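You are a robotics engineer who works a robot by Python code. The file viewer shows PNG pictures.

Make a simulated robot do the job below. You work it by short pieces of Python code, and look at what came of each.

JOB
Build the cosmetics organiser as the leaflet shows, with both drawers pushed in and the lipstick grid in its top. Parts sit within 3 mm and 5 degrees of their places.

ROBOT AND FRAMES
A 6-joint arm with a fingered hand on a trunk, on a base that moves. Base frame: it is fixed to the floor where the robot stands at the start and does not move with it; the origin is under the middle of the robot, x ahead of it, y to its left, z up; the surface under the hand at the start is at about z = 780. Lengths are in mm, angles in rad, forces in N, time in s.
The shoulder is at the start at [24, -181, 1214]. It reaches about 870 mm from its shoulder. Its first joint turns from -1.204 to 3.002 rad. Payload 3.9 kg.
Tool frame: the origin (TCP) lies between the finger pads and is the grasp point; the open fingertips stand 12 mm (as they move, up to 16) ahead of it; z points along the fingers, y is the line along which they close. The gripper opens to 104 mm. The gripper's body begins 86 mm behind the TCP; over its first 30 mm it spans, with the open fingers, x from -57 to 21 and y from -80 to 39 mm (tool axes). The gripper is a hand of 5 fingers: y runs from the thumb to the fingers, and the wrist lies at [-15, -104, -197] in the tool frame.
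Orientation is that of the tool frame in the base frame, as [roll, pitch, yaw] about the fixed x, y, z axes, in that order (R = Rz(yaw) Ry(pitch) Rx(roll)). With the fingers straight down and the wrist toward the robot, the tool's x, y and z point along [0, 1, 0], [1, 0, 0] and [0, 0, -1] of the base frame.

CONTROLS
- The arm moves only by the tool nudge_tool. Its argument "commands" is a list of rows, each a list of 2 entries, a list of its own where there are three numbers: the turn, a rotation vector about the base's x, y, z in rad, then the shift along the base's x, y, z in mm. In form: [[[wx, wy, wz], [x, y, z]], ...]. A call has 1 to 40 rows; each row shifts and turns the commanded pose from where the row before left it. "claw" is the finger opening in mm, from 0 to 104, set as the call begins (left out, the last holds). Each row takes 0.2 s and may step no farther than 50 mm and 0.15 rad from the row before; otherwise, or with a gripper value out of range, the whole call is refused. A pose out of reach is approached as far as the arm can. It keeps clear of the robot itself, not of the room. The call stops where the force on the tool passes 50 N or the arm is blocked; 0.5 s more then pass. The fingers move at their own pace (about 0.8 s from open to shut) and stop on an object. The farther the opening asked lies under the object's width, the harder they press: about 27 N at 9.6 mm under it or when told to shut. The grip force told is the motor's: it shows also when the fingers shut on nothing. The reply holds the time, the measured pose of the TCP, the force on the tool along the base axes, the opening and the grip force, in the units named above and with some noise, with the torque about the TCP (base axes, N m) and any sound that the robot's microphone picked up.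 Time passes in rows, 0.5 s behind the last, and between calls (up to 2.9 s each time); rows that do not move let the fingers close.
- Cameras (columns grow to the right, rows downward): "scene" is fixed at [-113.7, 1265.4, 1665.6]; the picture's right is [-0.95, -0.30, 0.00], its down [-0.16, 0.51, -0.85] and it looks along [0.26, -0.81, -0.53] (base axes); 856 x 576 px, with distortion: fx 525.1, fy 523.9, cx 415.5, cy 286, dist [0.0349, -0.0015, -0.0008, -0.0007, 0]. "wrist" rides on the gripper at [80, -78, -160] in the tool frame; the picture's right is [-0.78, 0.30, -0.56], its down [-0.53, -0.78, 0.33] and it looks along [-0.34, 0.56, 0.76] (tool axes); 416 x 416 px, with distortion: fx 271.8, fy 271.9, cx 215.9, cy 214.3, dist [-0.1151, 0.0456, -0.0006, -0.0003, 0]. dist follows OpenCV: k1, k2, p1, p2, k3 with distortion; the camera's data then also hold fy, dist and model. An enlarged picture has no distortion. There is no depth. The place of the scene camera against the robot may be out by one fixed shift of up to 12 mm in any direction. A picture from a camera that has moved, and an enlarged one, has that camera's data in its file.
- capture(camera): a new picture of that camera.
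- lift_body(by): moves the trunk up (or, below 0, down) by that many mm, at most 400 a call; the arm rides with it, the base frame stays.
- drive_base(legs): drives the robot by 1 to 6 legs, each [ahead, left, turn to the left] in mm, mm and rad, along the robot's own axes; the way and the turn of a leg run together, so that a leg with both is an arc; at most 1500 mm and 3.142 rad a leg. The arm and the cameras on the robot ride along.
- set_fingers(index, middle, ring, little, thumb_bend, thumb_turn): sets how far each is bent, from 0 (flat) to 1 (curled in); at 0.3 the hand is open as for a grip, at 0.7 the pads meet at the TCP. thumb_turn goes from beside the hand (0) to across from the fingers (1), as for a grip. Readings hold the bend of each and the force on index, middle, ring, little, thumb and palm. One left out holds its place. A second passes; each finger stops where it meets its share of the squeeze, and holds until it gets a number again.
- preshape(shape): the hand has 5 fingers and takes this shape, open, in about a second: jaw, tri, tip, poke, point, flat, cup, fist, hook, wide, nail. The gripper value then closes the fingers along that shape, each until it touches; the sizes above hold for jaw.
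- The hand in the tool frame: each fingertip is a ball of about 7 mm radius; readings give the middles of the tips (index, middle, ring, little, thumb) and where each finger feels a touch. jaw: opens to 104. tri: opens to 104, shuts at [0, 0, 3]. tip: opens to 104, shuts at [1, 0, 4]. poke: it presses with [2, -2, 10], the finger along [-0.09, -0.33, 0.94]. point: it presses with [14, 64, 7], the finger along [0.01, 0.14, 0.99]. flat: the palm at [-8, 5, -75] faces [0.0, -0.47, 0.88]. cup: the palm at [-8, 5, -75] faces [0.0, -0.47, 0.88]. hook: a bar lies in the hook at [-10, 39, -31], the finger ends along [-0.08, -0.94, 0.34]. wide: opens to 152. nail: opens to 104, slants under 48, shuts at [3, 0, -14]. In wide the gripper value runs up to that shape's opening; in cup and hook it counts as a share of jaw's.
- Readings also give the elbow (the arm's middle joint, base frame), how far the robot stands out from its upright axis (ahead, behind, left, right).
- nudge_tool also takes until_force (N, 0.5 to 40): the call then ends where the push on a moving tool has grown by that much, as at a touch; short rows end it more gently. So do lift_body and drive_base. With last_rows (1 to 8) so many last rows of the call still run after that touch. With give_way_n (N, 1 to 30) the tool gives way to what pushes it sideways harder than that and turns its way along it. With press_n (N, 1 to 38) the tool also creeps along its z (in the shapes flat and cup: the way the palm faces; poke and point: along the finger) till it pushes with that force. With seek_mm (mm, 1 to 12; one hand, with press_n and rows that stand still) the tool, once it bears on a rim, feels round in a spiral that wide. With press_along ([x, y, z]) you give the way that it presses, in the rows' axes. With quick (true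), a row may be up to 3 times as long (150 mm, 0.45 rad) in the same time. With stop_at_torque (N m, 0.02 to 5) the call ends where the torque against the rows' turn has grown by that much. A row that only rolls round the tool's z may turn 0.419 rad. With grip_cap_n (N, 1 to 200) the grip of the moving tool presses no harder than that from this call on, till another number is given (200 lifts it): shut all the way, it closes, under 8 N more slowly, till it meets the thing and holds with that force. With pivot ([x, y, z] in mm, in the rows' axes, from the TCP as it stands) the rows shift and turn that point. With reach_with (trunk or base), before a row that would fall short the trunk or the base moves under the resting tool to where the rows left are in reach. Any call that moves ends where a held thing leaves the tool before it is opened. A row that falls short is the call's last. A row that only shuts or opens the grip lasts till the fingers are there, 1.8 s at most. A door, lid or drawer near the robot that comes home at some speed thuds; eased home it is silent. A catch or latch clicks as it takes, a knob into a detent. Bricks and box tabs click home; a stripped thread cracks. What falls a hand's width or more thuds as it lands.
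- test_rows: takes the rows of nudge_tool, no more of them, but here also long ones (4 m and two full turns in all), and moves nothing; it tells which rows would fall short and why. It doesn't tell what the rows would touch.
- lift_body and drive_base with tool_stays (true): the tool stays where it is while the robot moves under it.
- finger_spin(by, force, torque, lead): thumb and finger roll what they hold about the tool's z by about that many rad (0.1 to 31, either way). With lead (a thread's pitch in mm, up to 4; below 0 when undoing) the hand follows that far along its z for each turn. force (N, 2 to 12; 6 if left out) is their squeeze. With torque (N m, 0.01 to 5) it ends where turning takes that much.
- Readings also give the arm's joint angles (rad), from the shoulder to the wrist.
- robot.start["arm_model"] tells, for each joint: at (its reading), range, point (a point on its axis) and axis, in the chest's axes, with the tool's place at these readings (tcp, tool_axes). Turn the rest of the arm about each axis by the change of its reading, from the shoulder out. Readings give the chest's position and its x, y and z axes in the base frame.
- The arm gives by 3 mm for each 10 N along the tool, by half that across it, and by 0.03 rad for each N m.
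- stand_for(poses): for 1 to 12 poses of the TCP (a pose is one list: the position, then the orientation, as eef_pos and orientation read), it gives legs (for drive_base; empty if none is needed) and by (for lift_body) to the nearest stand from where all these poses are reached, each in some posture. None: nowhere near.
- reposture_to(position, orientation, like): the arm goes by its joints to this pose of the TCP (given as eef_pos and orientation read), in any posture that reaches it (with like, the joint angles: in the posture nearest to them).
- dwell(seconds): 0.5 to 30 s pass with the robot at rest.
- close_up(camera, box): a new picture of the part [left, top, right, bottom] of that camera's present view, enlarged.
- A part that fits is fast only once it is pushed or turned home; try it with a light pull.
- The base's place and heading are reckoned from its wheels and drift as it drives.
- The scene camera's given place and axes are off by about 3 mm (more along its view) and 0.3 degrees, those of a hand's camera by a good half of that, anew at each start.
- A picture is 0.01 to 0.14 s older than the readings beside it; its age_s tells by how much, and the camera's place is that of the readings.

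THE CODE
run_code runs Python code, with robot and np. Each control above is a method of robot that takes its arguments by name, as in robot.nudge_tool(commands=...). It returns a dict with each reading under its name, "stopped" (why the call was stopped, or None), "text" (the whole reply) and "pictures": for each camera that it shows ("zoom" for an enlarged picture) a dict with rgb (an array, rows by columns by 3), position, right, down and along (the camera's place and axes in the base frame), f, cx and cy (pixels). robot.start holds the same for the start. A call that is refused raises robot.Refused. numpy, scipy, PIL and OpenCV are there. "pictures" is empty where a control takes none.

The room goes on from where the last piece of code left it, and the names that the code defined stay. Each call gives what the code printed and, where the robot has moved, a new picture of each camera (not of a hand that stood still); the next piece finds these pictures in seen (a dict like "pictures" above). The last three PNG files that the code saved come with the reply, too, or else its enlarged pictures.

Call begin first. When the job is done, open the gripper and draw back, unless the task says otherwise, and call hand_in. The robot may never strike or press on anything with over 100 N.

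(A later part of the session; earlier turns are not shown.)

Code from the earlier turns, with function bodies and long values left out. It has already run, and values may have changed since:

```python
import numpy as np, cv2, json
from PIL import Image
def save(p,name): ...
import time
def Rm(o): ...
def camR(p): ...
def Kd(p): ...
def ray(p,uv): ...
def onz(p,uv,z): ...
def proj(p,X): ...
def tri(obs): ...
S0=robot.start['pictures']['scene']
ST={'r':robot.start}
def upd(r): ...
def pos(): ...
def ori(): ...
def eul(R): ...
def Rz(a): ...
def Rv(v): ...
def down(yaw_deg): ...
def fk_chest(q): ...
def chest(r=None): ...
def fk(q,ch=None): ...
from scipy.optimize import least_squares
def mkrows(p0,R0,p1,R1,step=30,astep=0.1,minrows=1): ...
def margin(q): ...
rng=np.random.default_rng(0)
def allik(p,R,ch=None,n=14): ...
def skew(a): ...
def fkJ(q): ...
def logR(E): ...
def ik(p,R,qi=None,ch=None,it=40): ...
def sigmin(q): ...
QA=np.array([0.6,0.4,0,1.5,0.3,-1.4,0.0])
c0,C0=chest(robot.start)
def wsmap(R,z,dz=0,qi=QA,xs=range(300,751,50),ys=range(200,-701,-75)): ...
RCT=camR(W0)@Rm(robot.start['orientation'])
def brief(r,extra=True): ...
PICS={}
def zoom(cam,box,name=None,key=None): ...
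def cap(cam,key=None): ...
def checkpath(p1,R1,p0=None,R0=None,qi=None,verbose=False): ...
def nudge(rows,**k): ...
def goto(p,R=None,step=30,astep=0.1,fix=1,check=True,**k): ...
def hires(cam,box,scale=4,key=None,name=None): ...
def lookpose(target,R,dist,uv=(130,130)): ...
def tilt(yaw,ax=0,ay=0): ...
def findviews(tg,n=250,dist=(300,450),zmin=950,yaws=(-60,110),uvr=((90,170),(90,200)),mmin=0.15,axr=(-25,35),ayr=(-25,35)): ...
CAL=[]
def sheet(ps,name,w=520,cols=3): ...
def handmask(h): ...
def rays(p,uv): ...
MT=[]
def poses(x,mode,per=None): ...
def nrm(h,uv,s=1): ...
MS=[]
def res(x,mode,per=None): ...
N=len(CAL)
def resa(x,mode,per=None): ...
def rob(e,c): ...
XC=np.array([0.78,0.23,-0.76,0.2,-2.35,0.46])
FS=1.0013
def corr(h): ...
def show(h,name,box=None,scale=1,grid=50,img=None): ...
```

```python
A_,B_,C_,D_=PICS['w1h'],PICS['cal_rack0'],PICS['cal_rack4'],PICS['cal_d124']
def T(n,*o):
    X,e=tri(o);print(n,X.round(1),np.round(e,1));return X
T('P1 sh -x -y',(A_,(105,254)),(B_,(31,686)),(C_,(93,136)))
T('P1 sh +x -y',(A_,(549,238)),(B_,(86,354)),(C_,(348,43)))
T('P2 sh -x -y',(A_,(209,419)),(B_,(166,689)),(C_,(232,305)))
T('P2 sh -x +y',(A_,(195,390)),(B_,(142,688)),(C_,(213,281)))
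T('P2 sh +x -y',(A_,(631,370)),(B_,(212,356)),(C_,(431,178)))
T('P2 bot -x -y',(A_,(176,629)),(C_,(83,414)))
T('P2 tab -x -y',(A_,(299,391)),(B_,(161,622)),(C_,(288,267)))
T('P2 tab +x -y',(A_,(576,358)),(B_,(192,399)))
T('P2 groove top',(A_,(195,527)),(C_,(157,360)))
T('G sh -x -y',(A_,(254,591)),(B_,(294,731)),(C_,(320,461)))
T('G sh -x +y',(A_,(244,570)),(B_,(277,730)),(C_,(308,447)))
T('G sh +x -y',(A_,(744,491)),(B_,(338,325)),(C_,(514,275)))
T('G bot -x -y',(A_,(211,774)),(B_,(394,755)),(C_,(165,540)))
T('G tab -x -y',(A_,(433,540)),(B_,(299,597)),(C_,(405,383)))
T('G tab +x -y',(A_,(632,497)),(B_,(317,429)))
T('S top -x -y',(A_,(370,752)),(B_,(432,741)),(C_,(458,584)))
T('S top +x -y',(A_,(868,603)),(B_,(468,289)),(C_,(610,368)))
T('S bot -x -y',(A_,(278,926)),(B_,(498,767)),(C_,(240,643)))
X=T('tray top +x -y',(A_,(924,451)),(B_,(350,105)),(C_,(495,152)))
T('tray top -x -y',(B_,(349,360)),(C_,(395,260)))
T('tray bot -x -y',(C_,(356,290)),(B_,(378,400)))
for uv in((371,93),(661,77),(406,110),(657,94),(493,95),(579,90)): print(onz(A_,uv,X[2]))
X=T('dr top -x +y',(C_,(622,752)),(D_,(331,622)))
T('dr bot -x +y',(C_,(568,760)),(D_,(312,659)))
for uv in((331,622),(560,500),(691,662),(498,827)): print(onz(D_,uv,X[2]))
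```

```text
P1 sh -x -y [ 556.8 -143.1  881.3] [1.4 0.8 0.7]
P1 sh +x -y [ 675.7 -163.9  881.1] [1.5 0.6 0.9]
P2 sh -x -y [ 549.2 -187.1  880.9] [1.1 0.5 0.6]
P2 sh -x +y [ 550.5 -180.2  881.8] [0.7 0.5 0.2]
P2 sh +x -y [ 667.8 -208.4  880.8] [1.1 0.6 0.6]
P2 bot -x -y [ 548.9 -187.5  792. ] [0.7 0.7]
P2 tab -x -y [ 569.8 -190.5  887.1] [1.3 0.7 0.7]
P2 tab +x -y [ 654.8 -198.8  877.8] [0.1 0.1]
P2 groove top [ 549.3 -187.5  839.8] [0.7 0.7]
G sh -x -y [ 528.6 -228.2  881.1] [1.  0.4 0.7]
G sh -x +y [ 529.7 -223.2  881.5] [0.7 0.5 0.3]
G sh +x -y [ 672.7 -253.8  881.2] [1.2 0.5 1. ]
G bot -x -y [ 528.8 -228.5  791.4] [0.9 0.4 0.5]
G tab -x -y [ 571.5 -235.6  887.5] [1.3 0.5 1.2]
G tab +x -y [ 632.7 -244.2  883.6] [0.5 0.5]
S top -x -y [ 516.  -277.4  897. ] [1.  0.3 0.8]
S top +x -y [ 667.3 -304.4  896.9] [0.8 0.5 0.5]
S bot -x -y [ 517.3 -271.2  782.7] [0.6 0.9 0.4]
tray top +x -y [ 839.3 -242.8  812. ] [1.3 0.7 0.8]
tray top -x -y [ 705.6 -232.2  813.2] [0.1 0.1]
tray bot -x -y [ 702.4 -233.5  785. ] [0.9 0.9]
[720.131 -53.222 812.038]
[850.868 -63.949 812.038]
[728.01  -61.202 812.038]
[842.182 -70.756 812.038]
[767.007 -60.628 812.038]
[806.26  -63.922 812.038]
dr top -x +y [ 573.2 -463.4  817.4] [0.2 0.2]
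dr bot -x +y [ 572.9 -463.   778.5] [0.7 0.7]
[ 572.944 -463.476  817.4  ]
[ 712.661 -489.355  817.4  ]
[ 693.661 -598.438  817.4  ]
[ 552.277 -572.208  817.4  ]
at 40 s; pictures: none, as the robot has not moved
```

```python
from scipy.ndimage import map_coordinates, gaussian_filter
def B(s,x0,x1,y0,y1,z0,z1): return (s,np.array([x0,y0,z0],float),np.array([x1,y1,z1],float))
# part frames. panels: x along length, y thickness, z up, origin at middle of the lower shoulder line
def m_side(d): 
    L,H,t=d['L'],d['H'],d['t']
    return [B(1,-L/2,L/2,-t/2,t/2,0,H),B(1,-d['tl']/2,d['tl']/2,-t/2,t/2,-d['tb'],H+d['tt']),B(-1,-L,L,-t,-t/2+d['gd'],d['g0'],d['g1'])]
def m_back(d):
    L,H,t=d['L'],d['H'],d['t']
    return [B(1,-L/2,L/2,-t/2,t/2,0,H),B(1,-d['tl']/2,d['tl']/2,-t/2,t/2,-d['tb'],H+d['tt'])]
def m_plate(d): return [B(1,-d['L']/2,d['L']/2,-d['t']/2,d['t']/2,0,d['H'])]
def m_tray(d):
    D,W,H,w=d['D'],d['W'],d['H'],d['w'];g=d['gw']/2;s=d['gs']/2;gy=W/2-w+d['gd']
    return [B(1,-D/2,D/2,-W/2,W/2,0,H),B(-1,-D/2+w,D/2-w,-W/2+w,W/2-w,d['fl'],H+5),B(-1,-s-g,-s+g,-gy,gy,d['fl'],H+5),B(-1,s-g,s+g,-gy,gy,d['fl'],H+5)]
def m_drawer(d):
    D,W,H,w=d['D'],d['W'],d['H'],d['w']
    return [B(1,-D/2,D/2,-W/2,W/2,0,H),B(-1,-D/2+w,D/2-w,-W/2+w,W/2-w,d['fl'],H+5)]
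def occ(bs,P,e=0.0):
    o=np.zeros(P.shape[:-1],bool)
    for s,lo,hi in bs:
        m=np.all((P>lo+s*e)&(P<hi-s*e),axis=-1)
        o=(o|m) if s>0 else (o&~m)
    return o
class Part:
    def __init__(s,name,fn,d,p,R,ds=3.0): s.name=name;s.fn=fn;s.d=d;s.p=np.array(p,float);s.R=np.array(R,float);s.ds=ds;s.build()
    def build(s):
        bs=s.fn(s.d);S=[]
        # candidate edge lines: all pairs of planes
        pl=[[(k,j) for k in range(len(bs)) for j in (1,2)] for a in range(3)]
        for a in range(3):
            b,c=(a+1)%3,(a+2)%3;seen_=set()
            lo=min(x[1][a] for x in bs if x[0]>0);hi=max(x[2][a] for x in bs if x[0]>0)
            cuts=np.unique(np.clip([x[j][a] for x in bs for j in(1,2)],lo,hi))
            ts=[]
            for u,v in zip(cuts[:-1],cuts[1:]):
                if v-u<1.5: continue
                n=max(1,int(round((v-u)/s.ds)));ts+=list(u+(v-u)*(np.arange(n)+0.5)/n)
            ts=np.array(ts)
            for kb,jb in pl[b]:
                for kc,jc in pl[c]:
                    vb,vc=bs[kb][jb][b],bs[kc][jc][c];key=(round(vb,3),round(vc,3))
                    if key in seen_: continue
                    seen_.add(key);P=np.zeros((len(ts),3));P[:,a]=ts;P[:,b]=vb;P[:,c]=vc;n=0
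                    for sb in(-1,1):
                        for sc in(-1,1):
                            o=np.zeros(3);o[b]=sb*.05;o[c]=sc*.05;n=n+occ(bs,P+o).astype(int)
                    for t,nn in zip(ts,n):
                        if nn in(1,3): S.append((a,t,kb,jb,kc,jc,nn))
        s.S=np.array(S);s.ax=s.S[:,0].astype(int);s.conc=s.S[:,6]==3
    def local(s,d=None):
        bs=s.fn(d or s.d);A=np.array([[np.zeros(3),b[1],b[2]] for b in bs]);S=s.S;I=np.arange(len(S));a=s.ax;b=(a+1)%3;c=(a+2)%3
        P=np.zeros((len(S),3));P[I,a]=S[:,1];P[I,b]=A[S[:,2].astype(int),S[:,3].astype(int),b];P[I,c]=A[S[:,4].astype(int),S[:,5].astype(int),c];return P
    def world(s): return s.local()@s.R.T+s.p
    def hits(s,X,cam):
        bs=s.fn(s.d);Xl=(X-s.p)@s.R;cl=(cam-s.p)@s.R;D=cl-Xl;Ln=np.linalg.norm(D,axis=1);D=D/Ln[:,None];D=np.where(np.abs(D)<1e-9,1e-9,D)
        ts=[np.full(len(X),0.3),Ln]
        for sg,lo,hi in bs:
            t1=(lo+sg*.03-Xl)/D;t2=(hi-sg*.03-Xl)/D;ts+=[np.minimum(t1,t2).max(1),np.maximum(t1,t2).min(1)]
        ts=np.sort(np.clip(np.array(ts).T,0.3,Ln[:,None]),axis=1);mid=(ts[:,1:]+ts[:,:-1])/2
        return (occ(bs,Xl[:,None]+mid[...,None]*D[:,None],0.03)&(np.diff(ts,axis=1)>0.02)).any(1)
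def pj(h,X):
    c=(X-h['position'])@camR(h).T;return c[:,:2]/c[:,2:]*h['f']+[h['cx'],h['cy']]
def prep(h):
    if 'lab' not in h:
        h['lab']=gaussian_filter(np.sqrt(h['rgb'].astype(np.float32)+4)*16,(0.9,0.9,0))
        if 'mask' not in h:
            h['mask']=handmask(h) if h.get('cam')=='wrist' else cv2.erode(np.uint8(h['rgb'].sum(2)>0)*255,np.ones((9,9),np.uint8))
    return h
def visible(pt,h,others):
    X=pt.world();uv=pj(h,X);H,W=h['rgb'].shape[:2]
    ok=(uv[:,0]>6)&(uv[:,0]<W-7)&(uv[:,1]>6)&(uv[:,1]<H-7)&((X-h['position'])@h['along']>20)
    ok[ok]=h['mask'][uv[ok,1].astype(int),uv[ok,0].astype(int)]>0
    for o in others:
        if ok.any(): ok[ok]=~o.hits(X[ok],h['position'])
    return ok,X,uv
def measure(pt,h,others,rad,thr=3.0,skip=None):
    ok,X,uv=visible(pt,h,others)
    if skip is not None: ok&=~skip(pt)
    idx=np.nonzero(ok)[0]
    if len(idx)==0: return None
    T=pt.R.T[pt.ax[idx]];u=uv[idx];t=pj(h,X[idx]+T)-u;tl=np.linalg.norm(t,axis=1);t/=tl[:,None];n=np.c_[-t[:,1],t[:,0]]
    ss=np.arange(-rad-1,rad+1.01,0.5);prof=0
    for w in(-2,0,2):
        Q=u[:,None]+ss[None,:,None]*n[:,None]+w*t[:,None]
        prof=prof+np.stack([map_coordinates(h['lab'][...,c],[Q[...,1],Q[...,0]],order=1,mode='nearest') for c in range(3)],-1)/3
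    g=np.linalg.norm(prof[:,2:]-prof[:,:-2],axis=2);s2=ss[1:-1]
    pk=np.zeros_like(g,bool);pk[:,1:-1]=(g[:,1:-1]>=g[:,:-2])&(g[:,1:-1]>=g[:,2:])
    sc=np.where(pk&(g>thr),np.minimum(g,15)**0.5*np.exp(-0.5*(s2/(0.6*rad))**2),0);k=sc.argmax(1);I=np.arange(len(k));good=(sc[I,k]>0)
    pxmm=h['f']/((X[idx]-h['position'])@h['along']);good&=tl>0.2*pxmm
    k=np.clip(k,1,g.shape[1]-2);a,b,c=g[I,k-1],g[I,k],g[I,k+1];off=s2[k]+0.25*(a-c)/np.minimum(a-2*b+c,-1e-6)
    return idx[good],(u+n*off[:,None])[good],n[good]
def moved(h,x):
    g=dict(h);g['position']=h['position']+x[:3];Rr=camR(h)@Rv(x[3:]/1000).T;g['right'],g['down'],g['along']=Rr;return g
def fit(parts,views,dof=None,dims=(),others=(),rads=(10,6,4,2.5,2.5),freecam=None,skip=None,verbose=True,prior=None):
    # dof: dict name->string of 'xyzabc' (world shifts, world turns); dims: list of (dict,key); freecam: list of (sig mm, sig mrad) or None per view
    dof=dof or {p.name:'xyzabc' for p in parts};allp=list(parts)+[o for o in others if o not in parts]
    for h in views: prep(h)
    fc=freecam if isinstance(freecam,list) else [freecam]*len(views)
    CX=[np.zeros(6) for h in views]
    for rad in rads:
        M=[]
        for k,h in enumerate(views):
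            g=moved(h,CX[k])
            for p in parts:
                m=measure(p,g,allp,rad,skip=skip)
                if m is not None and len(m[0]): M.append((k,p)+m)
        ix=[(p,'xyzabc'.index(c)) for p in parts for c in dof.get(p.name,'')];d0=[d[k] for d,k in dims];kc=[k for k in range(len(views)) if fc[k]]
        def unpack(x):
            dp={p.name:np.zeros(6) for p in parts}
            for (p,j),v in zip(ix,x): dp[p.name][j]=v
            for (d,k),v,v0 in zip(dims,x[len(ix):],d0): d[k]=v0+v
            cx=[c.copy() for c in CX]
            for n,k in enumerate(kc): cx[k]=x[len(ix)+len(dims)+6*n:][:6]
            return {p.name:(p.p+dp[p.name][:3],Rv(dp[p.name][3:]/100)@p.R) for p in parts},cx
        def f(x,raw=False):
            ps,cx=unpack(x);Wd={p.name:p.local()@ps[p.name][1].T+ps[p.name][0] for p in parts};vs=[moved(h,c) if fc[k] else h for k,(h,c) in enumerate(zip(views,cx))]
            e=np.concatenate([np.einsum('ij,ij->i',pj(vs[k],Wd[p.name][idx])-m,n) for k,p,idx,m,n in M])
            if raw: return e
            pr=[cx[k]/np.repeat(fc[k],3)*2 for k in kc]
            return np.concatenate([rob(e,max(0.6,rad/5)),0.02*x[:len(ix)+len(dims)]]+pr)
        x0=np.concatenate([np.zeros(len(ix)+len(dims))]+[CX[k] for k in kc])
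        s=least_squares(f,x0,max_nfev=12,diff_step=None);e=f(s.x,True);ps,CX=unpack(s.x)
        for p in parts: p.p,p.R=ps[p.name]
    if verbose:
        print('fit n',len(e),'med %.2f'%np.median(np.abs(e)),'inl %.2f'%np.mean(np.abs(e)<1))
        try: sd=np.sqrt(np.diag(np.linalg.inv(s.jac.T@s.jac)))
        except: sd=np.zeros(len(s.x))
        for p in parts: print('  ',p.name,p.p.round(2),'rpy',np.degrees(eul(p.R)).round(2),'sd',np.array([v for (pp,j),v in zip(ix,sd) if pp is p]).round(2))
        if dims: print('  ',[(k,round(float(d[k]),2)) for d,k in dims])
        for k in kc: print('   cam',k,CX[k].round(2))
    return [moved(h,c) for h,c in zip(views,CX)]
def overlay(h,parts,name=None,scale=1,box=None,others=(),pad=40,ret=False):
    prep(h);im=h['rgb'].copy();U=[]
    for p in parts:
        ok,X,uv=visible(p,h,list(parts)+list(others));U.append(uv[ok])
    U=np.vstack(U)
    if box is None: box=[max(0,int(U[:,0].min()-pad)),max(0,int(U[:,1].min()-pad)),int(U[:,0].max()+pad),int(U[:,1].max()+pad)] if len(U) else [0,0,im.shape[1],im.shape[0]]
    c=cv2.resize(im[box[1]:box[3],box[0]:box[2]],None,fx=scale,fy=scale,interpolation=cv2.INTER_CUBIC)
    for u in U: cv2.circle(c,tuple(np.int32(((u-box[:2]+0.5)*scale-0.5)*16)),16,(0,255,255),-1,cv2.LINE_AA,4)
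    if name: Image.fromarray(c).save(name)
    if ret: return {'rgb':c}
Ra=Rz(np.radians(-10.1))
dS=dict(L=120,H=90,t=8,tl=80,tt=7,tb=8,gd=4,g0=42.5,g1=47.5);dG=dict(L=146,H=90,t=6,tl=60,tt=7,tb=8);dP=dict(L=154,H=114,t=4)
dT=dict(D=132,W=180,H=32,w=8,fl=10,gw=3.6,gs=39,gd=4);dD=dict(D=110.5,W=143,H=38,w=3,fl=3)
P1=Part('P1',m_side,dS,[617,-149.6,791.3],Ra);P2=Part('P2',m_side,dS,[609.2,-193.9,791.3],Ra);G=Part('G',m_back,dG,[601.2,-238.1,791.3],Ra)
SH=Part('SH',m_plate,dP,[593.2,-282.8,783],Ra@Rv([0.054,0,0]))
TR=Part('TR',m_tray,dT,[779,-148,780],Rz(np.radians(-4.7)))
RK=Part('RK',lambda d:[B(1,-35,35,-85,85,0,20)],{},[605,-216,780],Ra)
VW=[PICS[k] for k in('cal_rack10','cal_rack0','cal_rack4','cal_rack28','cal_rack36','w1h')]
t=time.time()
vs=fit([P1,P2,G,SH,TR],VW,dof={'P1':'xyzabc','P2':'xyzabc','G':'xyzabc','SH':'xyzabc','TR':'xyzc'},others=[RK],freecam=[(0.5,0.7)]*5+[(2,3)],rads=(6,4,3))
vs=fit([P1,P2,G,SH,TR],VW,dof={'P1':'xyzabc','P2':'xyzabc','G':'xyzabc','SH':'xyzabc','TR':'xyzc'},dims=[(dS,k) for k in dS if k!='tb']+[(dG,k) for k in dG if k!='tb']+[(dP,k) for k in dP]+[(dT,k) for k in dT],others=[RK],freecam=[(0.5,0.7)]*5+[(2,3)],rads=(6,4,3,2.5))
print(time.time()-t)
overlay(vs[5],[P1,P2,G,SH,TR],'a.png',1.3,others=[RK]);overlay(vs[2],[P1,P2,G,SH,TR],'b.png',1.5,others=[RK])
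```

```text
fit n 7827 med 0.30 inl 0.87
   P1 [ 617.64 -149.38  790.96] rpy [  0.09   0.   -10.23] sd [0.14 0.14 0.15 0.06 0.07 0.05]
   P2 [ 609.63 -193.82  790.89] rpy [  0.06  -0.02 -10.23] sd [0.14 0.13 0.14 0.05 0.06 0.04]
   G [ 601.66 -238.24  790.94] rpy [  0.09   0.04 -10.19] sd [0.13 0.13 0.14 0.05 0.06 0.04]
   SH [ 593.89 -282.7   782.99] rpy [  3.15  -0.13 -10.38] sd [0.14 0.13 0.15 0.04 0.07 0.03]
   TR [ 779.76 -148.19  781.26] rpy [ 0.    0.   -4.54] sd [0.14 0.14 0.15 0.04]
   cam 0 [ 0.59  0.34  0.17 -0.5   0.35 -0.03]
   cam 1 [ 0.14  0.19 -0.57 -0.1   0.35  0.37]
   cam 2 [-0.36  0.42 -0.04  0.29  0.28 -0.84]
   cam 3 [-0.46  0.14 -0.13 -0.12  0.01  0.37]
   cam 4 [ 0.02 -1.07  0.58 -0.19 -0.6   0.  ]
   cam 5 [ 1.16 -0.29 -0.18  1.12 -1.14  0.07]
fit n 7857 med 0.19 inl 0.94
   P1 [ 617.03 -149.98  792.32] rpy [  0.02   0.01 -10.21] sd [0.28 0.26 0.42 0.07 0.07 0.05]
   P2 [ 609.05 -194.23  792.24] rpy [  0.03  -0.02 -10.23] sd [0.27 0.21 0.42 0.06 0.07 0.04]
   G [ 601.   -238.58  792.35] rpy [  0.01   0.   -10.23] sd [0.26 0.17 0.43 0.06 0.06 0.04]
   SH [ 593.16 -282.9   785.29] rpy [  3.16  -0.02 -10.21] sd [0.26 0.15 0.47 0.05 0.07 0.03]
   TR [ 779.46 -148.33  779.53] rpy [ 0.    0.   -4.54] sd [0.49 0.27 0.46 0.04]
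   [('L', 119.6), ('H', 89.38), ('t', 7.93), ('tl', 79.4), ('tt', 6.95), ('gd', 4.39), ('g0', 41.75), ('g1', 47.25), ('L', 145.23), ('H', 89.29), ('t', 5.88), ('tl', 59.37), ('tt', 6.94), ('L', 153.17), ('H', 112.23), ('t', 4.58), ('D', 132.07), ('W', 179.89), ('H', 34.1), ('w', 7.95), ('fl', 10.68), ('gw', 4.08), ('gs', 39.02), ('gd', 4.15)]
   cam 0 [ 0.48  0.47  0.15 -0.31  0.22 -0.33]
   cam 1 [-0.1   0.06 -0.52  0.21  0.07  0.56]
   cam 2 [-0.2  -0.08  0.01  0.06  0.41 -0.45]
   cam 3 [-0.35  0.28 -0.25  0.07  0.01  0.21]
   cam 4 [ 0.11 -0.72  0.67 -0.17 -0.47 -0.08]
   cam 5 [ 1.08 -0.14 -0.72  1.73 -1.79 -0.38]
35.070342779159546
at 40 s; pictures: a.png, b.png
```

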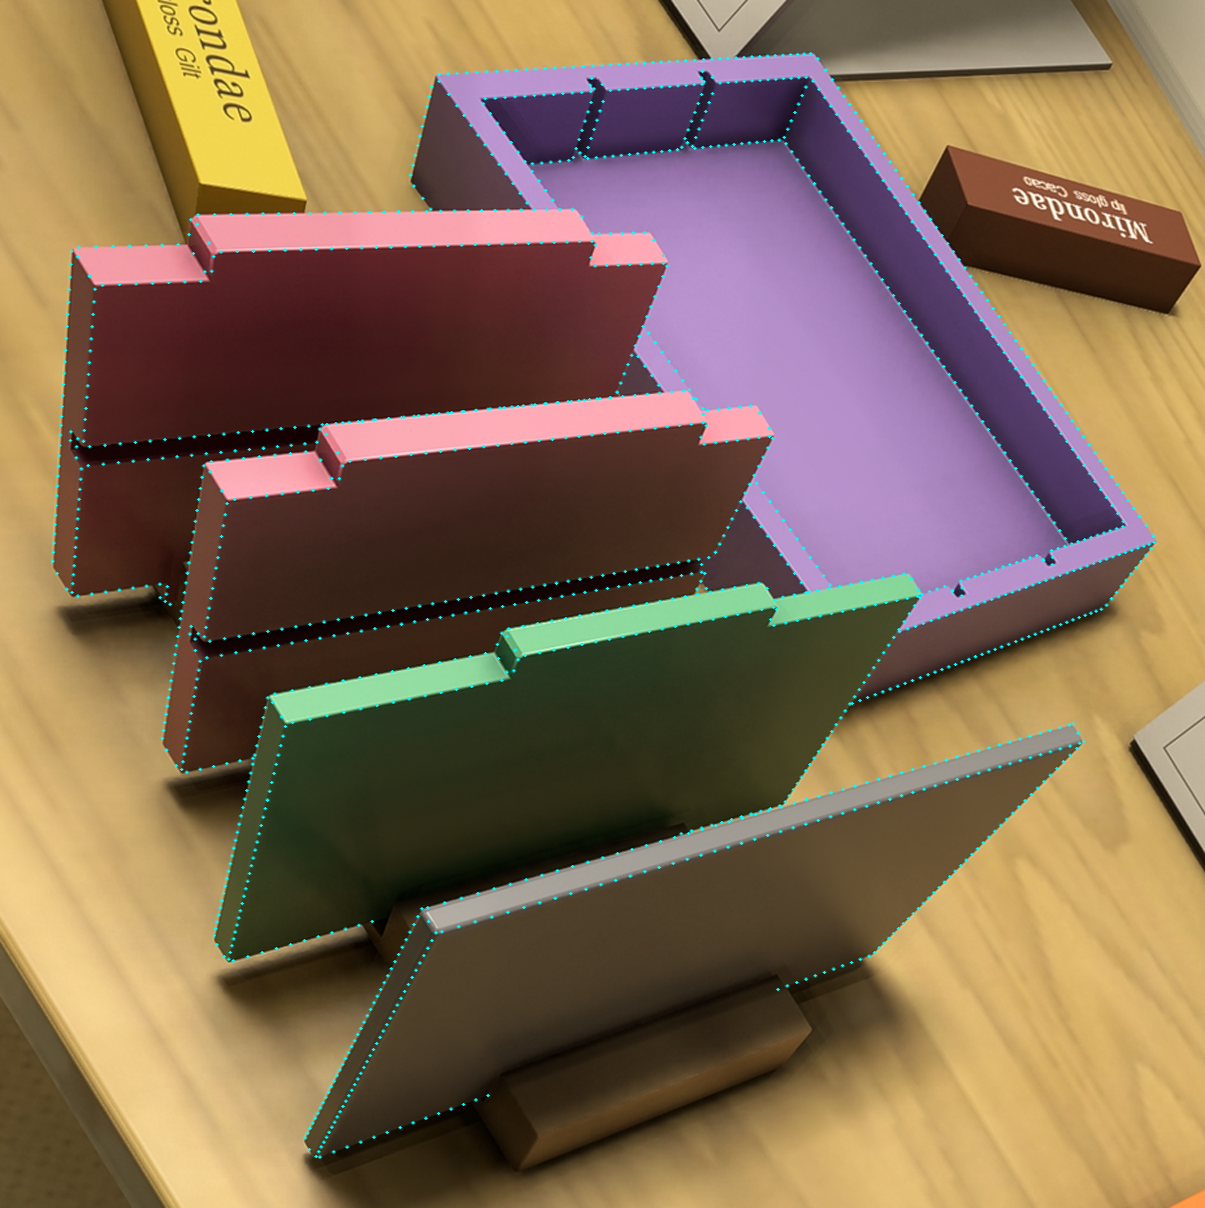

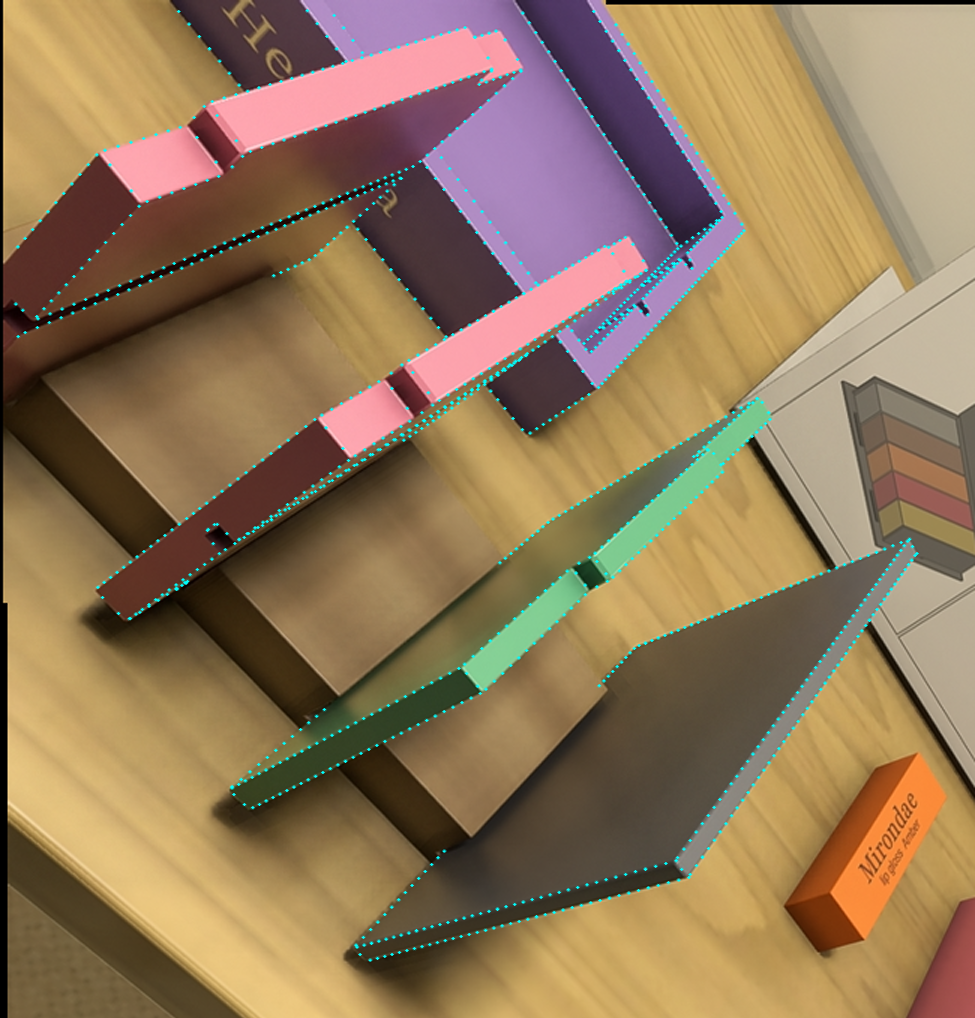

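```python
D1=Part('D1',m_drawer,dD,[632.9,-530.9,779.5],Rz(np.radians(79.5)))
h=PICS['cal_d21'];print([onz(h,uv,817.5).round(1) for uv in (np.array([[975-840,88],[1092-840,104],[1112-840,246],[1003-840,263]])*h['rgb'].shape[1]/420)])
c=np.array([onz(h,uv,817.5) for uv in (np.array([[975-840,88],[1092-840,104],[1112-840,246],[1003-840,263]])*h['rgb'].shape[1]/420)])
v=(c[0]-c[1]+c[3]-c[2]);D2=Part('D2',m_drawer,dD,[*c.mean(0)[:2],779.5],Rz(np.arctan2(v[1],v[0])))
VD=[PICS[k] for k in('cal_d128','cal_d124','cal_d22','cal_d21','cal_d12','cal_d112')]
fit([D1,D2],VD,dof={'D1':'xyzc','D2':'xyzc'},freecam=(0.5,0.7),rads=(10,6,4))
vs=fit([D1,D2],VD,dof={'D1':'xyzc','D2':'xyzc'},dims=[(dD,k) for k in dD],freecam=(0.5,0.7),rads=(4,3,2.5))
overlay(vs[2],[D1,D2],'a.png',1.2)
SF=hires('scene',[70,170,450,440],4,'s_all');print(SF['rgb'].shape)
overlay(SF,[P1,P2,G,SH,TR,D1,D2],'b.png',2,others=[RK])
```

```text
[array([ 623.2, -681.9,  817.5]), array([ 621.2, -792.3,  817.5]), array([ 480.1, -792.1,  817.5]), array([ 480.9, -676. ,  817.5])]
fit n 4015 med 0.44 inl 0.85
   D1 [ 630.61 -529.3   784.76] rpy [ 0.    0.   79.76] sd [0.12 0.12 0.13 0.03]
   D2 [ 549.07 -732.93  784.39] rpy [ 0.    0.   89.41] sd [0.12 0.12 0.14 0.04]
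   cam 0 [ 1.78  0.12  0.55  0.09 -1.33  0.3 ]
   cam 1 [ 0.65  0.83  0.58  0.3  -0.66  0.69]
   cam 2 [ 0.43  0.69  0.22  0.11 -0.24  0.09]
   cam 3 [-0.88  1.26 -0.61  0.73  0.42 -0.29]
   cam 4 [-0.24 -0.23 -1.3  -0.18  0.41  0.11]
   cam 5 [-1.74 -2.67  0.55 -1.98  0.99 -1.41]
fit n 3674 med 0.25 inl 0.86
   D1 [ 632.61 -529.61  780.38] rpy [ 0.    0.   79.72] sd [0.21 0.12 0.38 0.04]
   D2 [ 550.27 -734.99  780.01] rpy [ 0.    0.   89.39] sd [0.15 0.25 0.38 0.04]
   [('D', 111.18), ('W', 143.95), ('H', 39.77), ('w', 2.62), ('fl', 3.04)]
   cam 0 [-0.84 -0.    0.64  0.31 -0.08  0.03]
   cam 1 [ 0.64  0.62  0.77  0.31 -0.52  0.39]
   cam 2 [ 0.77  0.01  0.04  0.31 -0.3  -0.01]
   cam 3 [-0.34 -0.44 -0.61  0.11  0.17 -0.21]
   cam 4 [ 0.38 -0.52 -0.91 -0.32 -0.11 -0.07]
   cam 5 [-0.62  0.34  0.07  0.07  0.25 -0.31]
(1080, 1507, 3)
at 40 s; pictures: a.png, b.png
```

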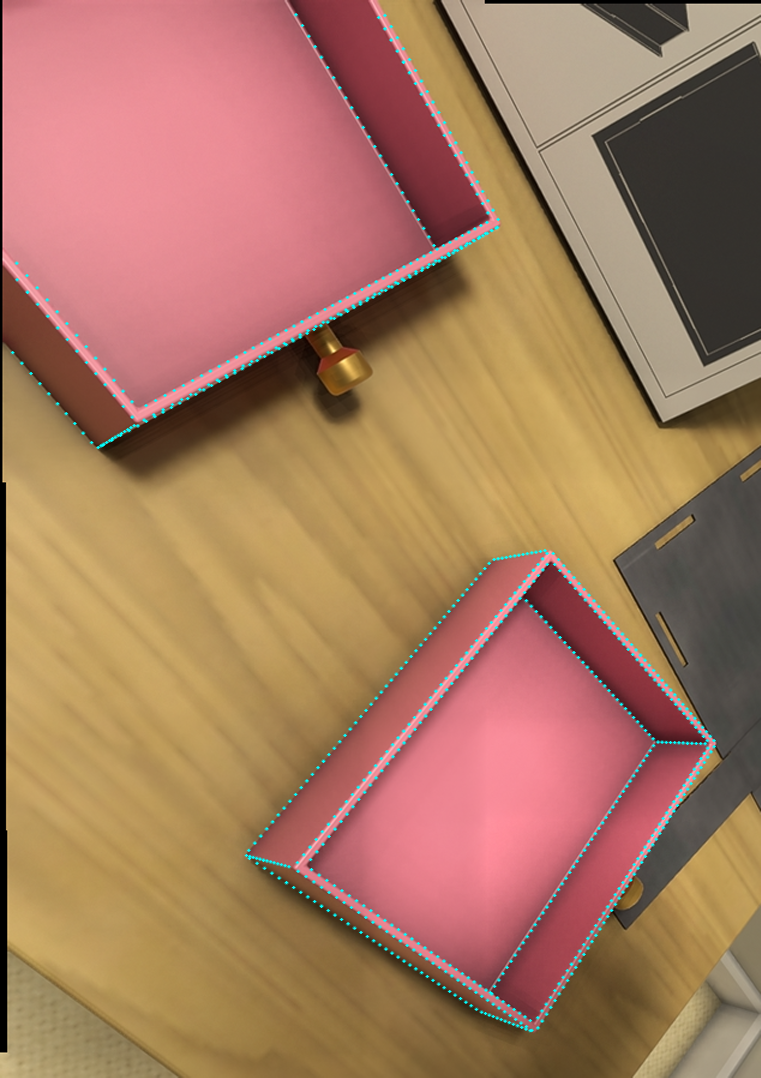

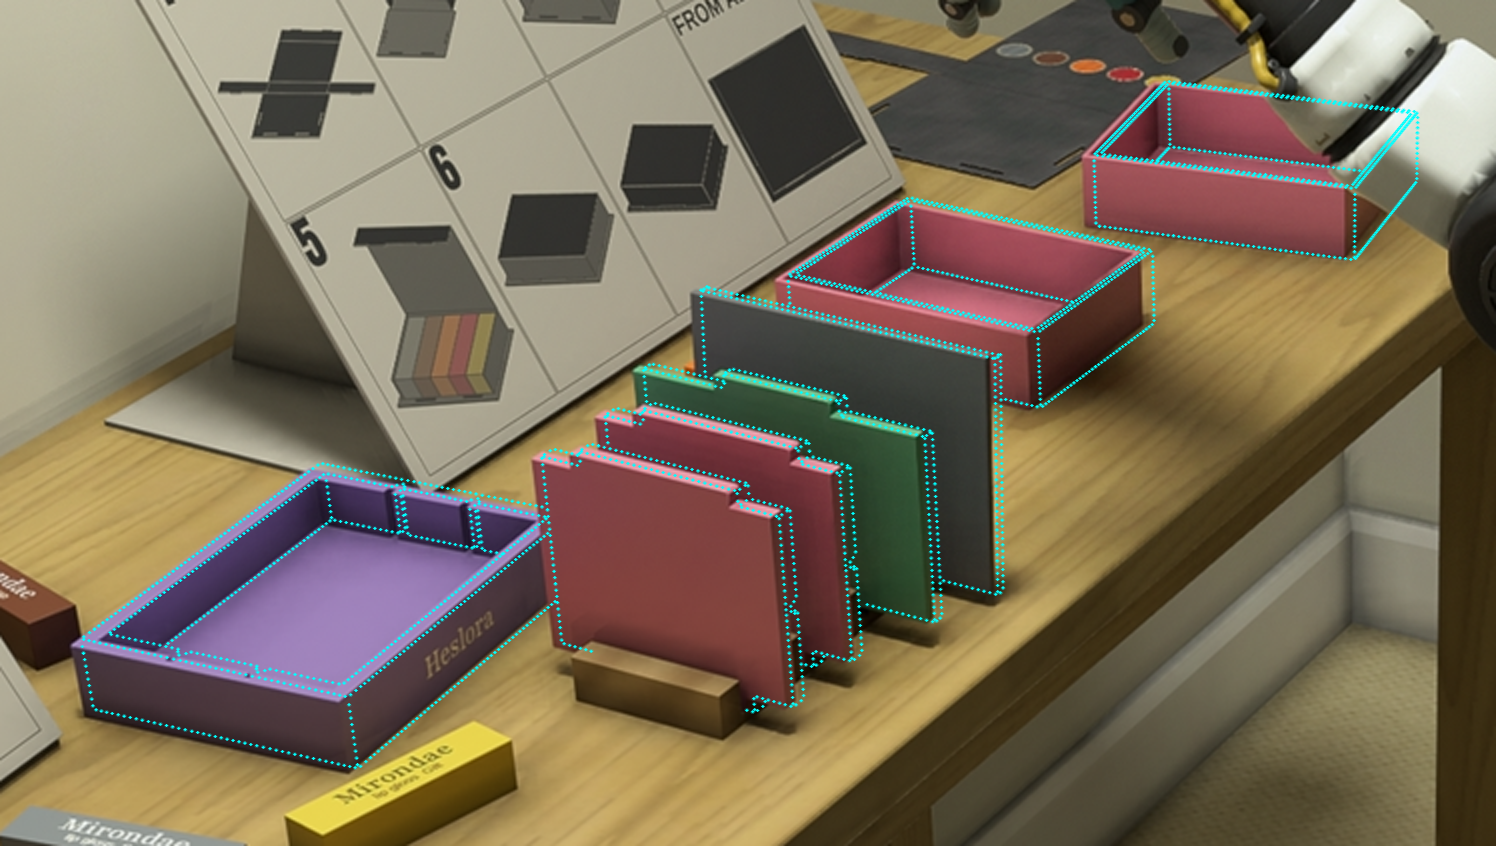

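```python
SF0=dict(SF)
g=moved(SF0,np.array([-5.,-1,1,0,0,0]));g.pop('lab',None)
vs=fit([P1,P2,G,SH,TR,D1,D2],[g],dof={'P1':''},others=[RK],freecam=(8,5),rads=(8,5,3,2.5))
SC=vs[0];SCx=np.r_[SC['position']-SF0['position'],1000*logR(camR(SC).T@camR(SF0))];print(SCx)
def scorr(h): 
    g=moved(h,SCx);h.update(g);return h
show(SC,'a.png',(0,350,1100,1080),1.3)
S1=moved(S0,SCx)
for n,uv,z in [('edge',(300,305),780),('edge',(170,425),780),('edge',(451,193),780),('side corner',(130,461),780),('side',(320,575),780),('side',(0,560),780)]: print(n,onz(S1,uv,z).round())
for uv in((0,820),(700,836)): print(onz(PICS['cal_rack0'],uv,780))
hires('scene',[0,400,420,576],2,'s_low','b.png');scorr(PICS['s_low']);show(PICS['s_low'],'b.png',None,1.3)
```

```text
fit n 2292 med 0.29 inl 0.89
   P1 [ 617.03 -149.98  792.32] rpy [  0.02   0.01 -10.21] sd []
   P2 [ 609.05 -194.23  792.24] rpy [  0.03  -0.02 -10.23] sd []
   G [ 601.   -238.58  792.35] rpy [  0.01   0.   -10.23] sd []
   SH [ 593.16 -282.9   785.29] rpy [  3.16  -0.02 -10.21] sd []
   TR [ 779.46 -148.33  779.53] rpy [ 0.    0.   -4.54] sd []
   D1 [ 632.61 -529.61  780.38] rpy [ 0.    0.   79.72] sd []
   D2 [ 550.27 -734.99  780.01] rpy [ 0.    0.   89.39] sd []
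   cam 0 [ 8.25  1.34 -9.1  -1.8  -5.41 -6.35]
[ 3.246  0.339 -8.103 -1.8   -5.406 -6.346]
edge [605. 133. 780.]
edge [653. 639. 780.]
edge [ 386. -845.  780.]
side corner [665. 743. 780.]
side [191. 844. 780.]
side [721. 972. 780.]
[529.588 -48.604 780.   ]
[ 474.464 -354.385  780.   ]
at 40 s; pictures: a.png, b.png
```

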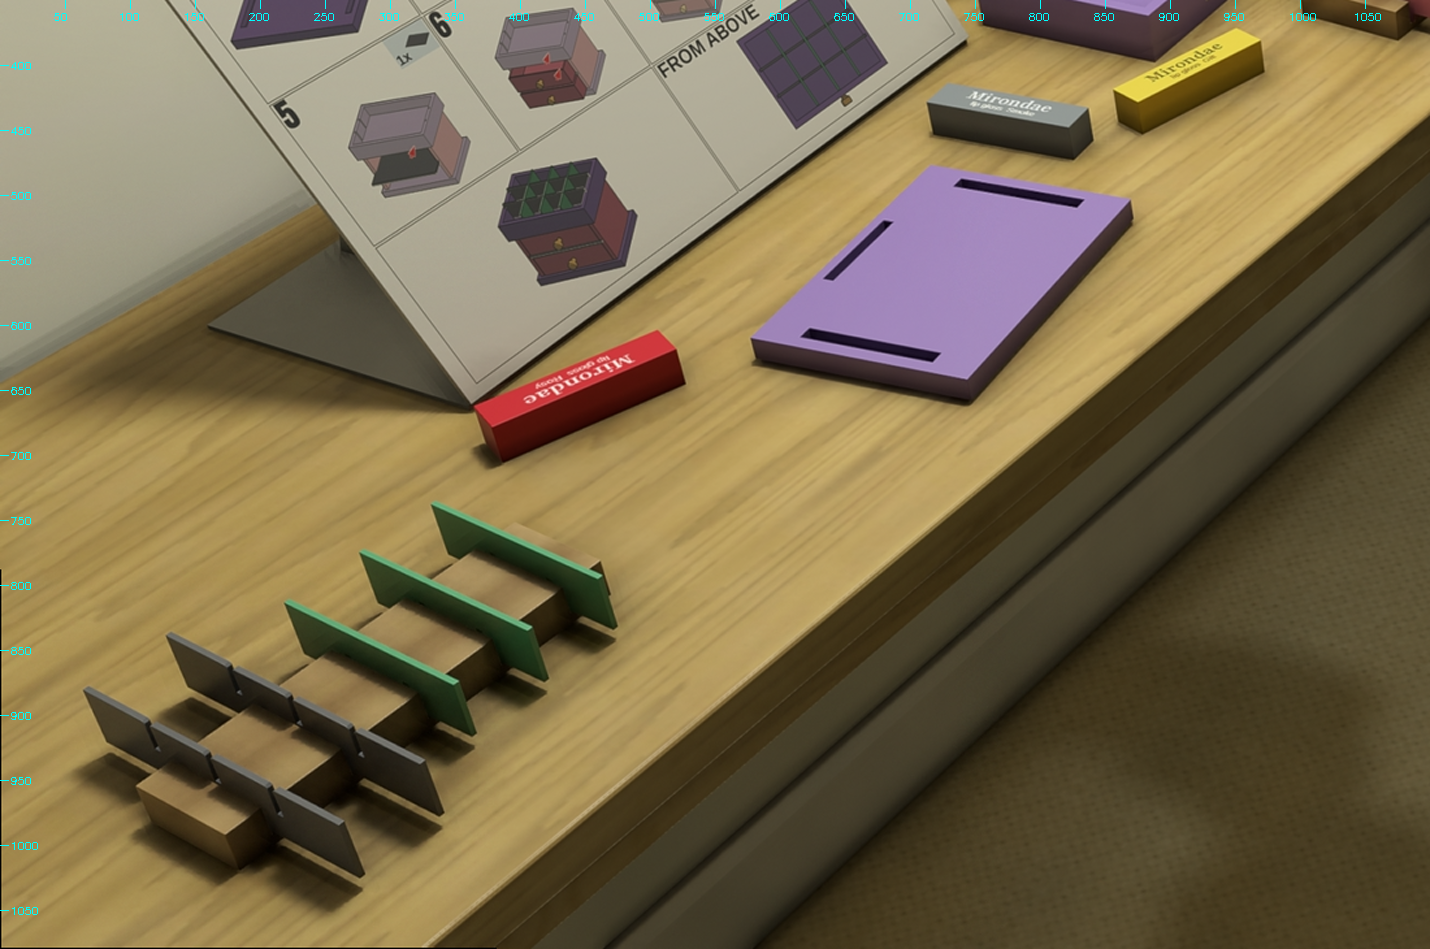

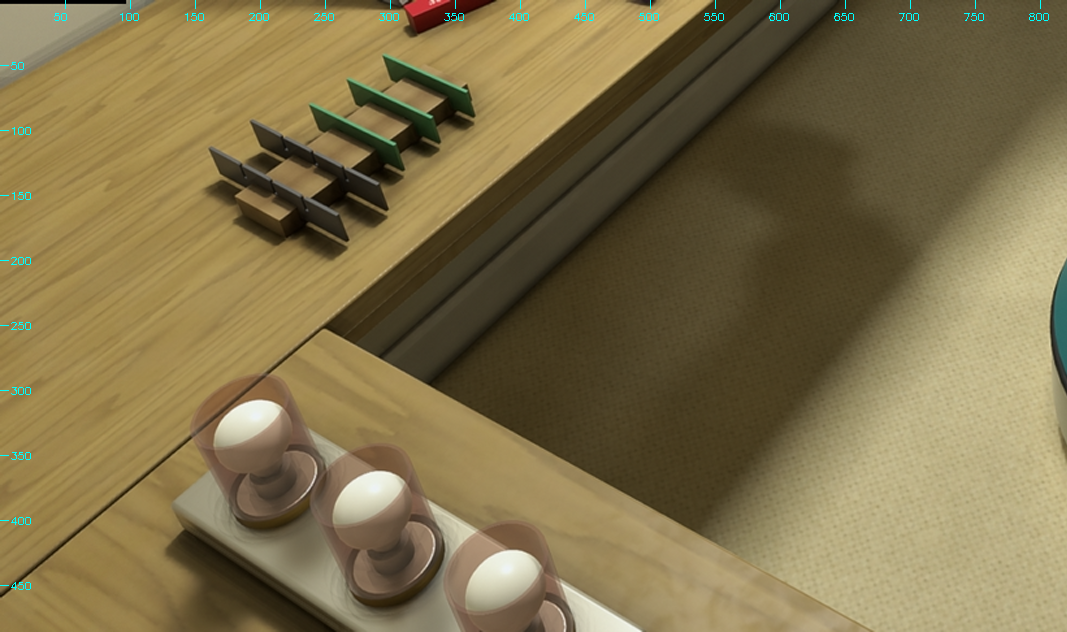

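```python
def sp(x,y,z): return onz(SC,(x/1.3,y/1.3+350),z)
for uv in((752,338),(968,379),(1131,200),(931,166)): print('base top',sp(*uv,790).round(1))
for uv in((753,361),(970,403)): print('base bot',sp(*uv,780).round(1))
for uv in((800,337),(810,328),(941,353),(931,362),(954,186),(961,179),(1084,200),(1077,207),(823,279),(834,280),(893,222),(883,221)): print('slot',sp(*uv,790).round(1))
for uv in((84,690),(343,826),(166,635),(424,764),(285,603),(455,685),(359,553),(529,630),(432,505),(598,578)): print('strip top',sp(*uv,812).round(1))
for uv in((361,877),(441,815),(473,735),(545,681),(614,628)): print('strip bot',sp(*uv,788).round(1))
```

```text
base top [776.6 291.2 790. ]
base top [645.1 289.6 790. ]
base top [646.9 109.9 790. ]
base top [778.7 111.3 790. ]
base bot [773.6 297.9 780. ]
base bot [641.5 296.6 780. ]
slot [752.3 282.9 790. ]
slot [751.9 274.1 790. ]
slot [671.3 273.5 790. ]
slot [672.  282.1 790. ]
slot [753.8 126.6 790. ]
slot [754.  118.7 790. ]
slot [673.2 117.8 790. ]
slot [673.3 125.6 790. ]
slot [772.1 231.7 790. ]
slot [765.7 230.8 790. ]
slot [766.8 170.3 790. ]
slot [772.9 171.  790. ]
strip top [879.5 630.8 812. ]
strip top [710.  664.3 812. ]
strip top [872.3 591.2 812. ]
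strip top [702.6 624.4 812. ]
strip top [836.3 557.6 812. ]
strip top [723.4 579.9 812. ]
strip top [828.8 518.6 812. ]
strip top [715.9 540.  812. ]
strip top [820.3 479.  812. ]
strip top [708.8 500.6 812. ]
strip bot [705.1 668.9 788. ]
strip bot [697.3 629.5 788. ]
strip bot [717.2 584.9 788. ]
strip bot [709.3 546.2 788. ]
strip bot [702.  506.6 788. ]
at 40 s; pictures: none, as the robot has not moved
```

```python
TA=np.radians(-10.2);UU=np.array([np.cos(TA),np.sin(TA)]);VV=np.array([-np.sin(TA),np.cos(TA)])
def chest_at(x,y,th,dz=0): return np.array([x,y,0])+Rz(th)@np.array([-11,-7.5,1214.7+dz]),Rz(th-0.007)@C0
def free(x,y): u,v=UU@[x,y],VV@[x,y];return -300<u<205 and -620<v<510
def evalst(st,poses,qi=QA):
    ch=chest_at(*st);q=qi;mm=9;Q=[];sm=1e9
    for k,(p,R) in enumerate(poses):
        qn,e=ik(p,R,q,ch,it=25)
        if e>1: return -1,None,0
        q=qn;Q.append(q);mm=min(mm,margin(q));sm=min(sm,sigmin(q))
    return mm,Q,sm
def search(poses,n=600,qis=(QA,),dzs=(-100,130),ths=(-90,120),top=5,show_=True):
    out=[];c=np.mean([p for p,R in poses],axis=0)
    while n>0:
        th=np.radians(rng.uniform(*ths));a=rng.uniform(-1.5,0.5);d=rng.uniform(330,760)
        rel=np.array([24+d*np.cos(a),-181+d*np.sin(a),0]);b=c-Rz(th)@rel
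        if not free(b[0],b[1]): n-=0.05;continue
        n-=1;st=(b[0],b[1],th,rng.uniform(*dzs))
        for qi in qis:
            mm,Q,sm=evalst(st,poses,qi)
            if mm>0: out.append((min(mm,sm/120),mm,sm,st,Q))
    out.sort(key=lambda a:-a[0])
    if show_:
        for sc,mm,sm,st,Q in out[:top]: print('  m %.2f s %.0f st %.0f %.0f %.0fdeg dz %.0f'%(mm,sm,st[0],st[1],np.degrees(st[2]),st[3]),Q[0].round(2),'elbow',fk(Q[0],chest_at(*st))[2][3].round())
    return out
def col(x,y,z,yaw,h=120): return [(np.array([x,y,z]),down(yaw)),(np.array([x,y,z+h]),down(yaw))]
QC=np.array([0.6,0.0,0,1.5,-0.8,-1.6,1.2]);QD=np.array([0.6,0.2,0,1.5,2.4,1.6,-2.0])
t=time.time()
print('pick 80');o=search(col(617,-150,870,80),400)
print('place 90');o=search(col(711,278,872,90),400)
print('pick -100');o=search(col(609,-194,870,-100),500,(QA,QC,QD))
print('place -90');o=search(col(712,122,872,-90),500,(QA,QC,QD))
print(time.time()-t)
```

```text
pick 80
  m 0.66 s 72 st 96 -569 78deg dz 101 [ 0.25  0.54  0.    1.53  0.58 -1.1  -0.06] elbow [ 469. -533. 1043.]
  m 0.56 s 67 st -53 -330 50deg dz 122 [ 0.59  0.45  0.    1.09  0.83 -1.19 -0.81] elbow [ 330. -390. 1094.]
  m 0.72 s 65 st 68 -519 76deg dz 127 [ 0.16  0.62  0.    1.52  0.69 -1.   -0.12] elbow [ 455. -527. 1076.]
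  m 0.64 s 60 st -59 -353 60deg dz 62 [ 0.38  0.74  0.    1.37  1.02 -1.18 -0.53] elbow [ 362. -445. 1054.]
  m 0.50 s 61 st 64 -198 40deg dz 114 [ 0.12  0.52  0.    1.76  0.91 -1.27 -0.62] elbow [ 346. -421. 1044.]
place 90
  m 0.64 s 81 st 161 -137 75deg dz 111 [ 0.41  0.52  0.    1.33  0.75 -1.12 -0.44] elbow [ 540.  -81. 1067.]
  m 0.75 s 68 st 138 -156 80deg dz 112 [ 0.39  0.65  0.    1.25  0.87 -1.05 -0.43] elbow [ 544.  -83. 1087.]
  m 0.55 s 88 st 174 -110 65deg dz 129 [ 0.5   0.31  0.    1.27  0.62 -1.17 -0.57] elbow [ 514.  -58. 1071.]
  m 0.61 s 59 st 35 195 51deg dz 102 [ 0.4   0.73  0.    1.23  1.21 -1.27 -0.97] elbow [ 438.   45. 1096.]
  m 0.58 s 57 st 72 68 60deg dz 46 [ 0.34  0.77  0.    1.5   1.11 -1.27 -0.6 ] elbow [ 492.  -37. 1040.]
pick -100
  m 0.40 s 70 st 254 434 -30deg dz 78 [ 0.79  0.06  0.    0.81 -0.56 -1.32  1.26] elbow [ 385.  119. 1067.]
  m 0.40 s 69 st 254 434 -30deg dz 78 [ 0.79  0.06  0.    0.81 -0.56 -1.32  1.26] elbow [ 385.  119. 1067.]
  m 0.39 s 44 st 150 438 -11deg dz 64 [ 0.9   0.32  0.    0.59 -0.43 -1.31  1.4 ] elbow [ 368.   98. 1091.]
  m 0.39 s 44 st 150 438 -11deg dz 64 [ 0.9   0.32  0.    0.59 -0.43 -1.31  1.4 ] elbow [ 368.   98. 1091.]
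  m 0.32 s 60 st 185 458 1deg dz 109 [ 0.46  0.64  0.    0.93 -0.07 -1.37  1.5 ] elbow [ 351.   78. 1091.]
place -90
  m 0.28 s 46 st 105 472 -0deg dz 98 [ 0.89  0.01  0.    0.56 -0.65 -1.42  1.66] elbow [ 398.  281. 1114.]
  m 0.28 s 46 st 105 472 -0deg dz 98 [ 0.89  0.01  0.    0.56 -0.65 -1.43  1.66] elbow [ 398.  281. 1113.]
  m 0.23 s 37 st 32 488 19deg dz 67 [ 0.9   0.39  0.    0.54 -0.4  -1.46  1.65] elbow [ 396.  284. 1102.]
  m 0.23 s 37 st 32 488 19deg dz 67 [ 0.9   0.39  0.    0.54 -0.4  -1.46  1.65] elbow [ 396.  284. 1102.]
  m 0.21 s 27 st 124 417 -13deg dz 105 [ 0.98 -0.13  0.    0.61  2.42  1.48 -1.65] elbow [ 392.  210. 1145.]
37.37436318397522
at 40 s; pictures: none, as the robot has not moved
```

```python
def base(): return np.array(ST['r']['robot x, y, heading'],float)
def relpose(x,y,z,yaw):
    b=base();return np.array([b[0],b[1],0])+Rz(b[2])@[x,y,z],down(yaw+np.degrees(b[2]))
def drive_to(x,y,thdeg,order='tr',**k):
    b=base();dth=(np.radians(thdeg)-b[2]+np.pi)%(2*np.pi)-np.pi;legs=[]
    if order=='tr':
        d=Rz(-b[2])@[x-b[0],y-b[1],0];legs=[[d[0],d[1],0],[0,0,dth]]
    else:
        d=Rz(-b[2]-dth)@[x-b[0],y-b[1],0];legs=[[0,0,dth],[d[0],d[1],0]]
    legs=[[float(a) for a in l] for l in legs if np.hypot(l[0],l[1])>3 or abs(l[2])>0.01]
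    if not legs: return
    r=upd(robot.drive_base(legs=legs,**k));brief(r);return r
r=upd(robot.lift_body(by=110));brief(r);print(r['chest axes'],r['trunk travel left (down, up)'])
p,R=relpose(440,-420,1060,25);checkpath(p,R,verbose=True);r=goto(p,R);brief(r);print(r['stands out'],r['elbow'])
def m_base(d):
    D,W,H=d['D'],d['W'],d['H'];sy=d['sy'];a=d['sl']/2;b=d['sw']/2;z=H-d['sd']
    return [B(1,-D/2,D/2,-W/2,W/2,0,H),B(-1,d['sx']-a,d['sx']+a,sy-b,sy+b,z,H+5),B(-1,d['sx']-a,d['sx']+a,-sy-b,-sy+b,z,H+5),B(-1,d['bx']-d['bw']/2,d['bx']+d['bw']/2,-d['bl']/2,d['bl']/2,z,H+5)]
dB=dict(D=132,W=180,H=12,sy=78,sl=81,sw=8.8,sx=0,sd=8,bx=57,bw=6.8,bl=61)
BP=Part('BP',m_base,dB,[710.5,203,780],Rz(0.011))
fit([BP],[SC],dof={'BP':'xyc'},rads=(8,5,3));fit([BP],[SC],dof={'BP':'xyc'},dims=[(dB,k) for k in dB if k!='sd'],rads=(4,3,2))
overlay(SC,[BP],'a.png',3)
```

```text
t 42.4 pos [ 530.7 -423.6 1099.7] ori [-173.5   21.5   71. ] F [-1.1, 0.1, 0.4] M [0.0, -0.01, 0.0] gap 103.6 gf 0.0 stop None
   q [0.716, 0.276, 0.0, 1.56, -0.223, -1.799, -0.009] base [-4.0, 3.8, 0.007] ff [0.0, 0.0, 0.0, 0.1, 0.0, 0.0] chest [-28.2, -4.4, 1327.2]
[[1.0, 0.0, -0.0042], [0.0, 1.0, 0.0029], [0.0042, -0.0029, 1.0]] [-429.0, 28.0]
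path margin 0.20 err 0.0 dq 0.17 sig 18 [-0.048  1.349  0.     1.978  1.381 -0.966 -0.056]
t 46.5 pos [ 439.3 -414.7 1059. ] ori [179.9   0.3 115.6] F [-0.1, 0.2, -0.5] M [-0.01, -0.02, -0.02] gap 103.6 gf 0.1 stop None
   q [-0.056, 1.363, 0.0, 1.991, 1.374, -0.956, -0.042] base [-4.0, 3.8, 0.007] ff [0.0, 0.0, 0.1, 0.0, 0.1, 0.0] chest [-28.4, -4.4, 1325.3]
[519.0, 284.0, 284.0, 581.0] [35.6, -503.2, 1257.3]
fit n 457 med 0.29 inl 0.86
   BP [711.24 202.36 780.  ] rpy [0.   0.   0.73] sd [0.08 0.09 0.14]
fit n 472 med 0.06 inl 0.91
   BP [709.88 203.92 780.  ] rpy [0.   0.   0.64] sd [0.19 0.21 0.12]
   [('D', 132.29), ('W', 180.75), ('H', 13.45), ('sy', 77.72), ('sl', 80.84), ('sw', 8.28), ('sx', 0.21), ('bx', 56.72), ('bw', 6.27), ('bl', 60.43)]
at 47 s; pictures: scene, wrist, a.png
```

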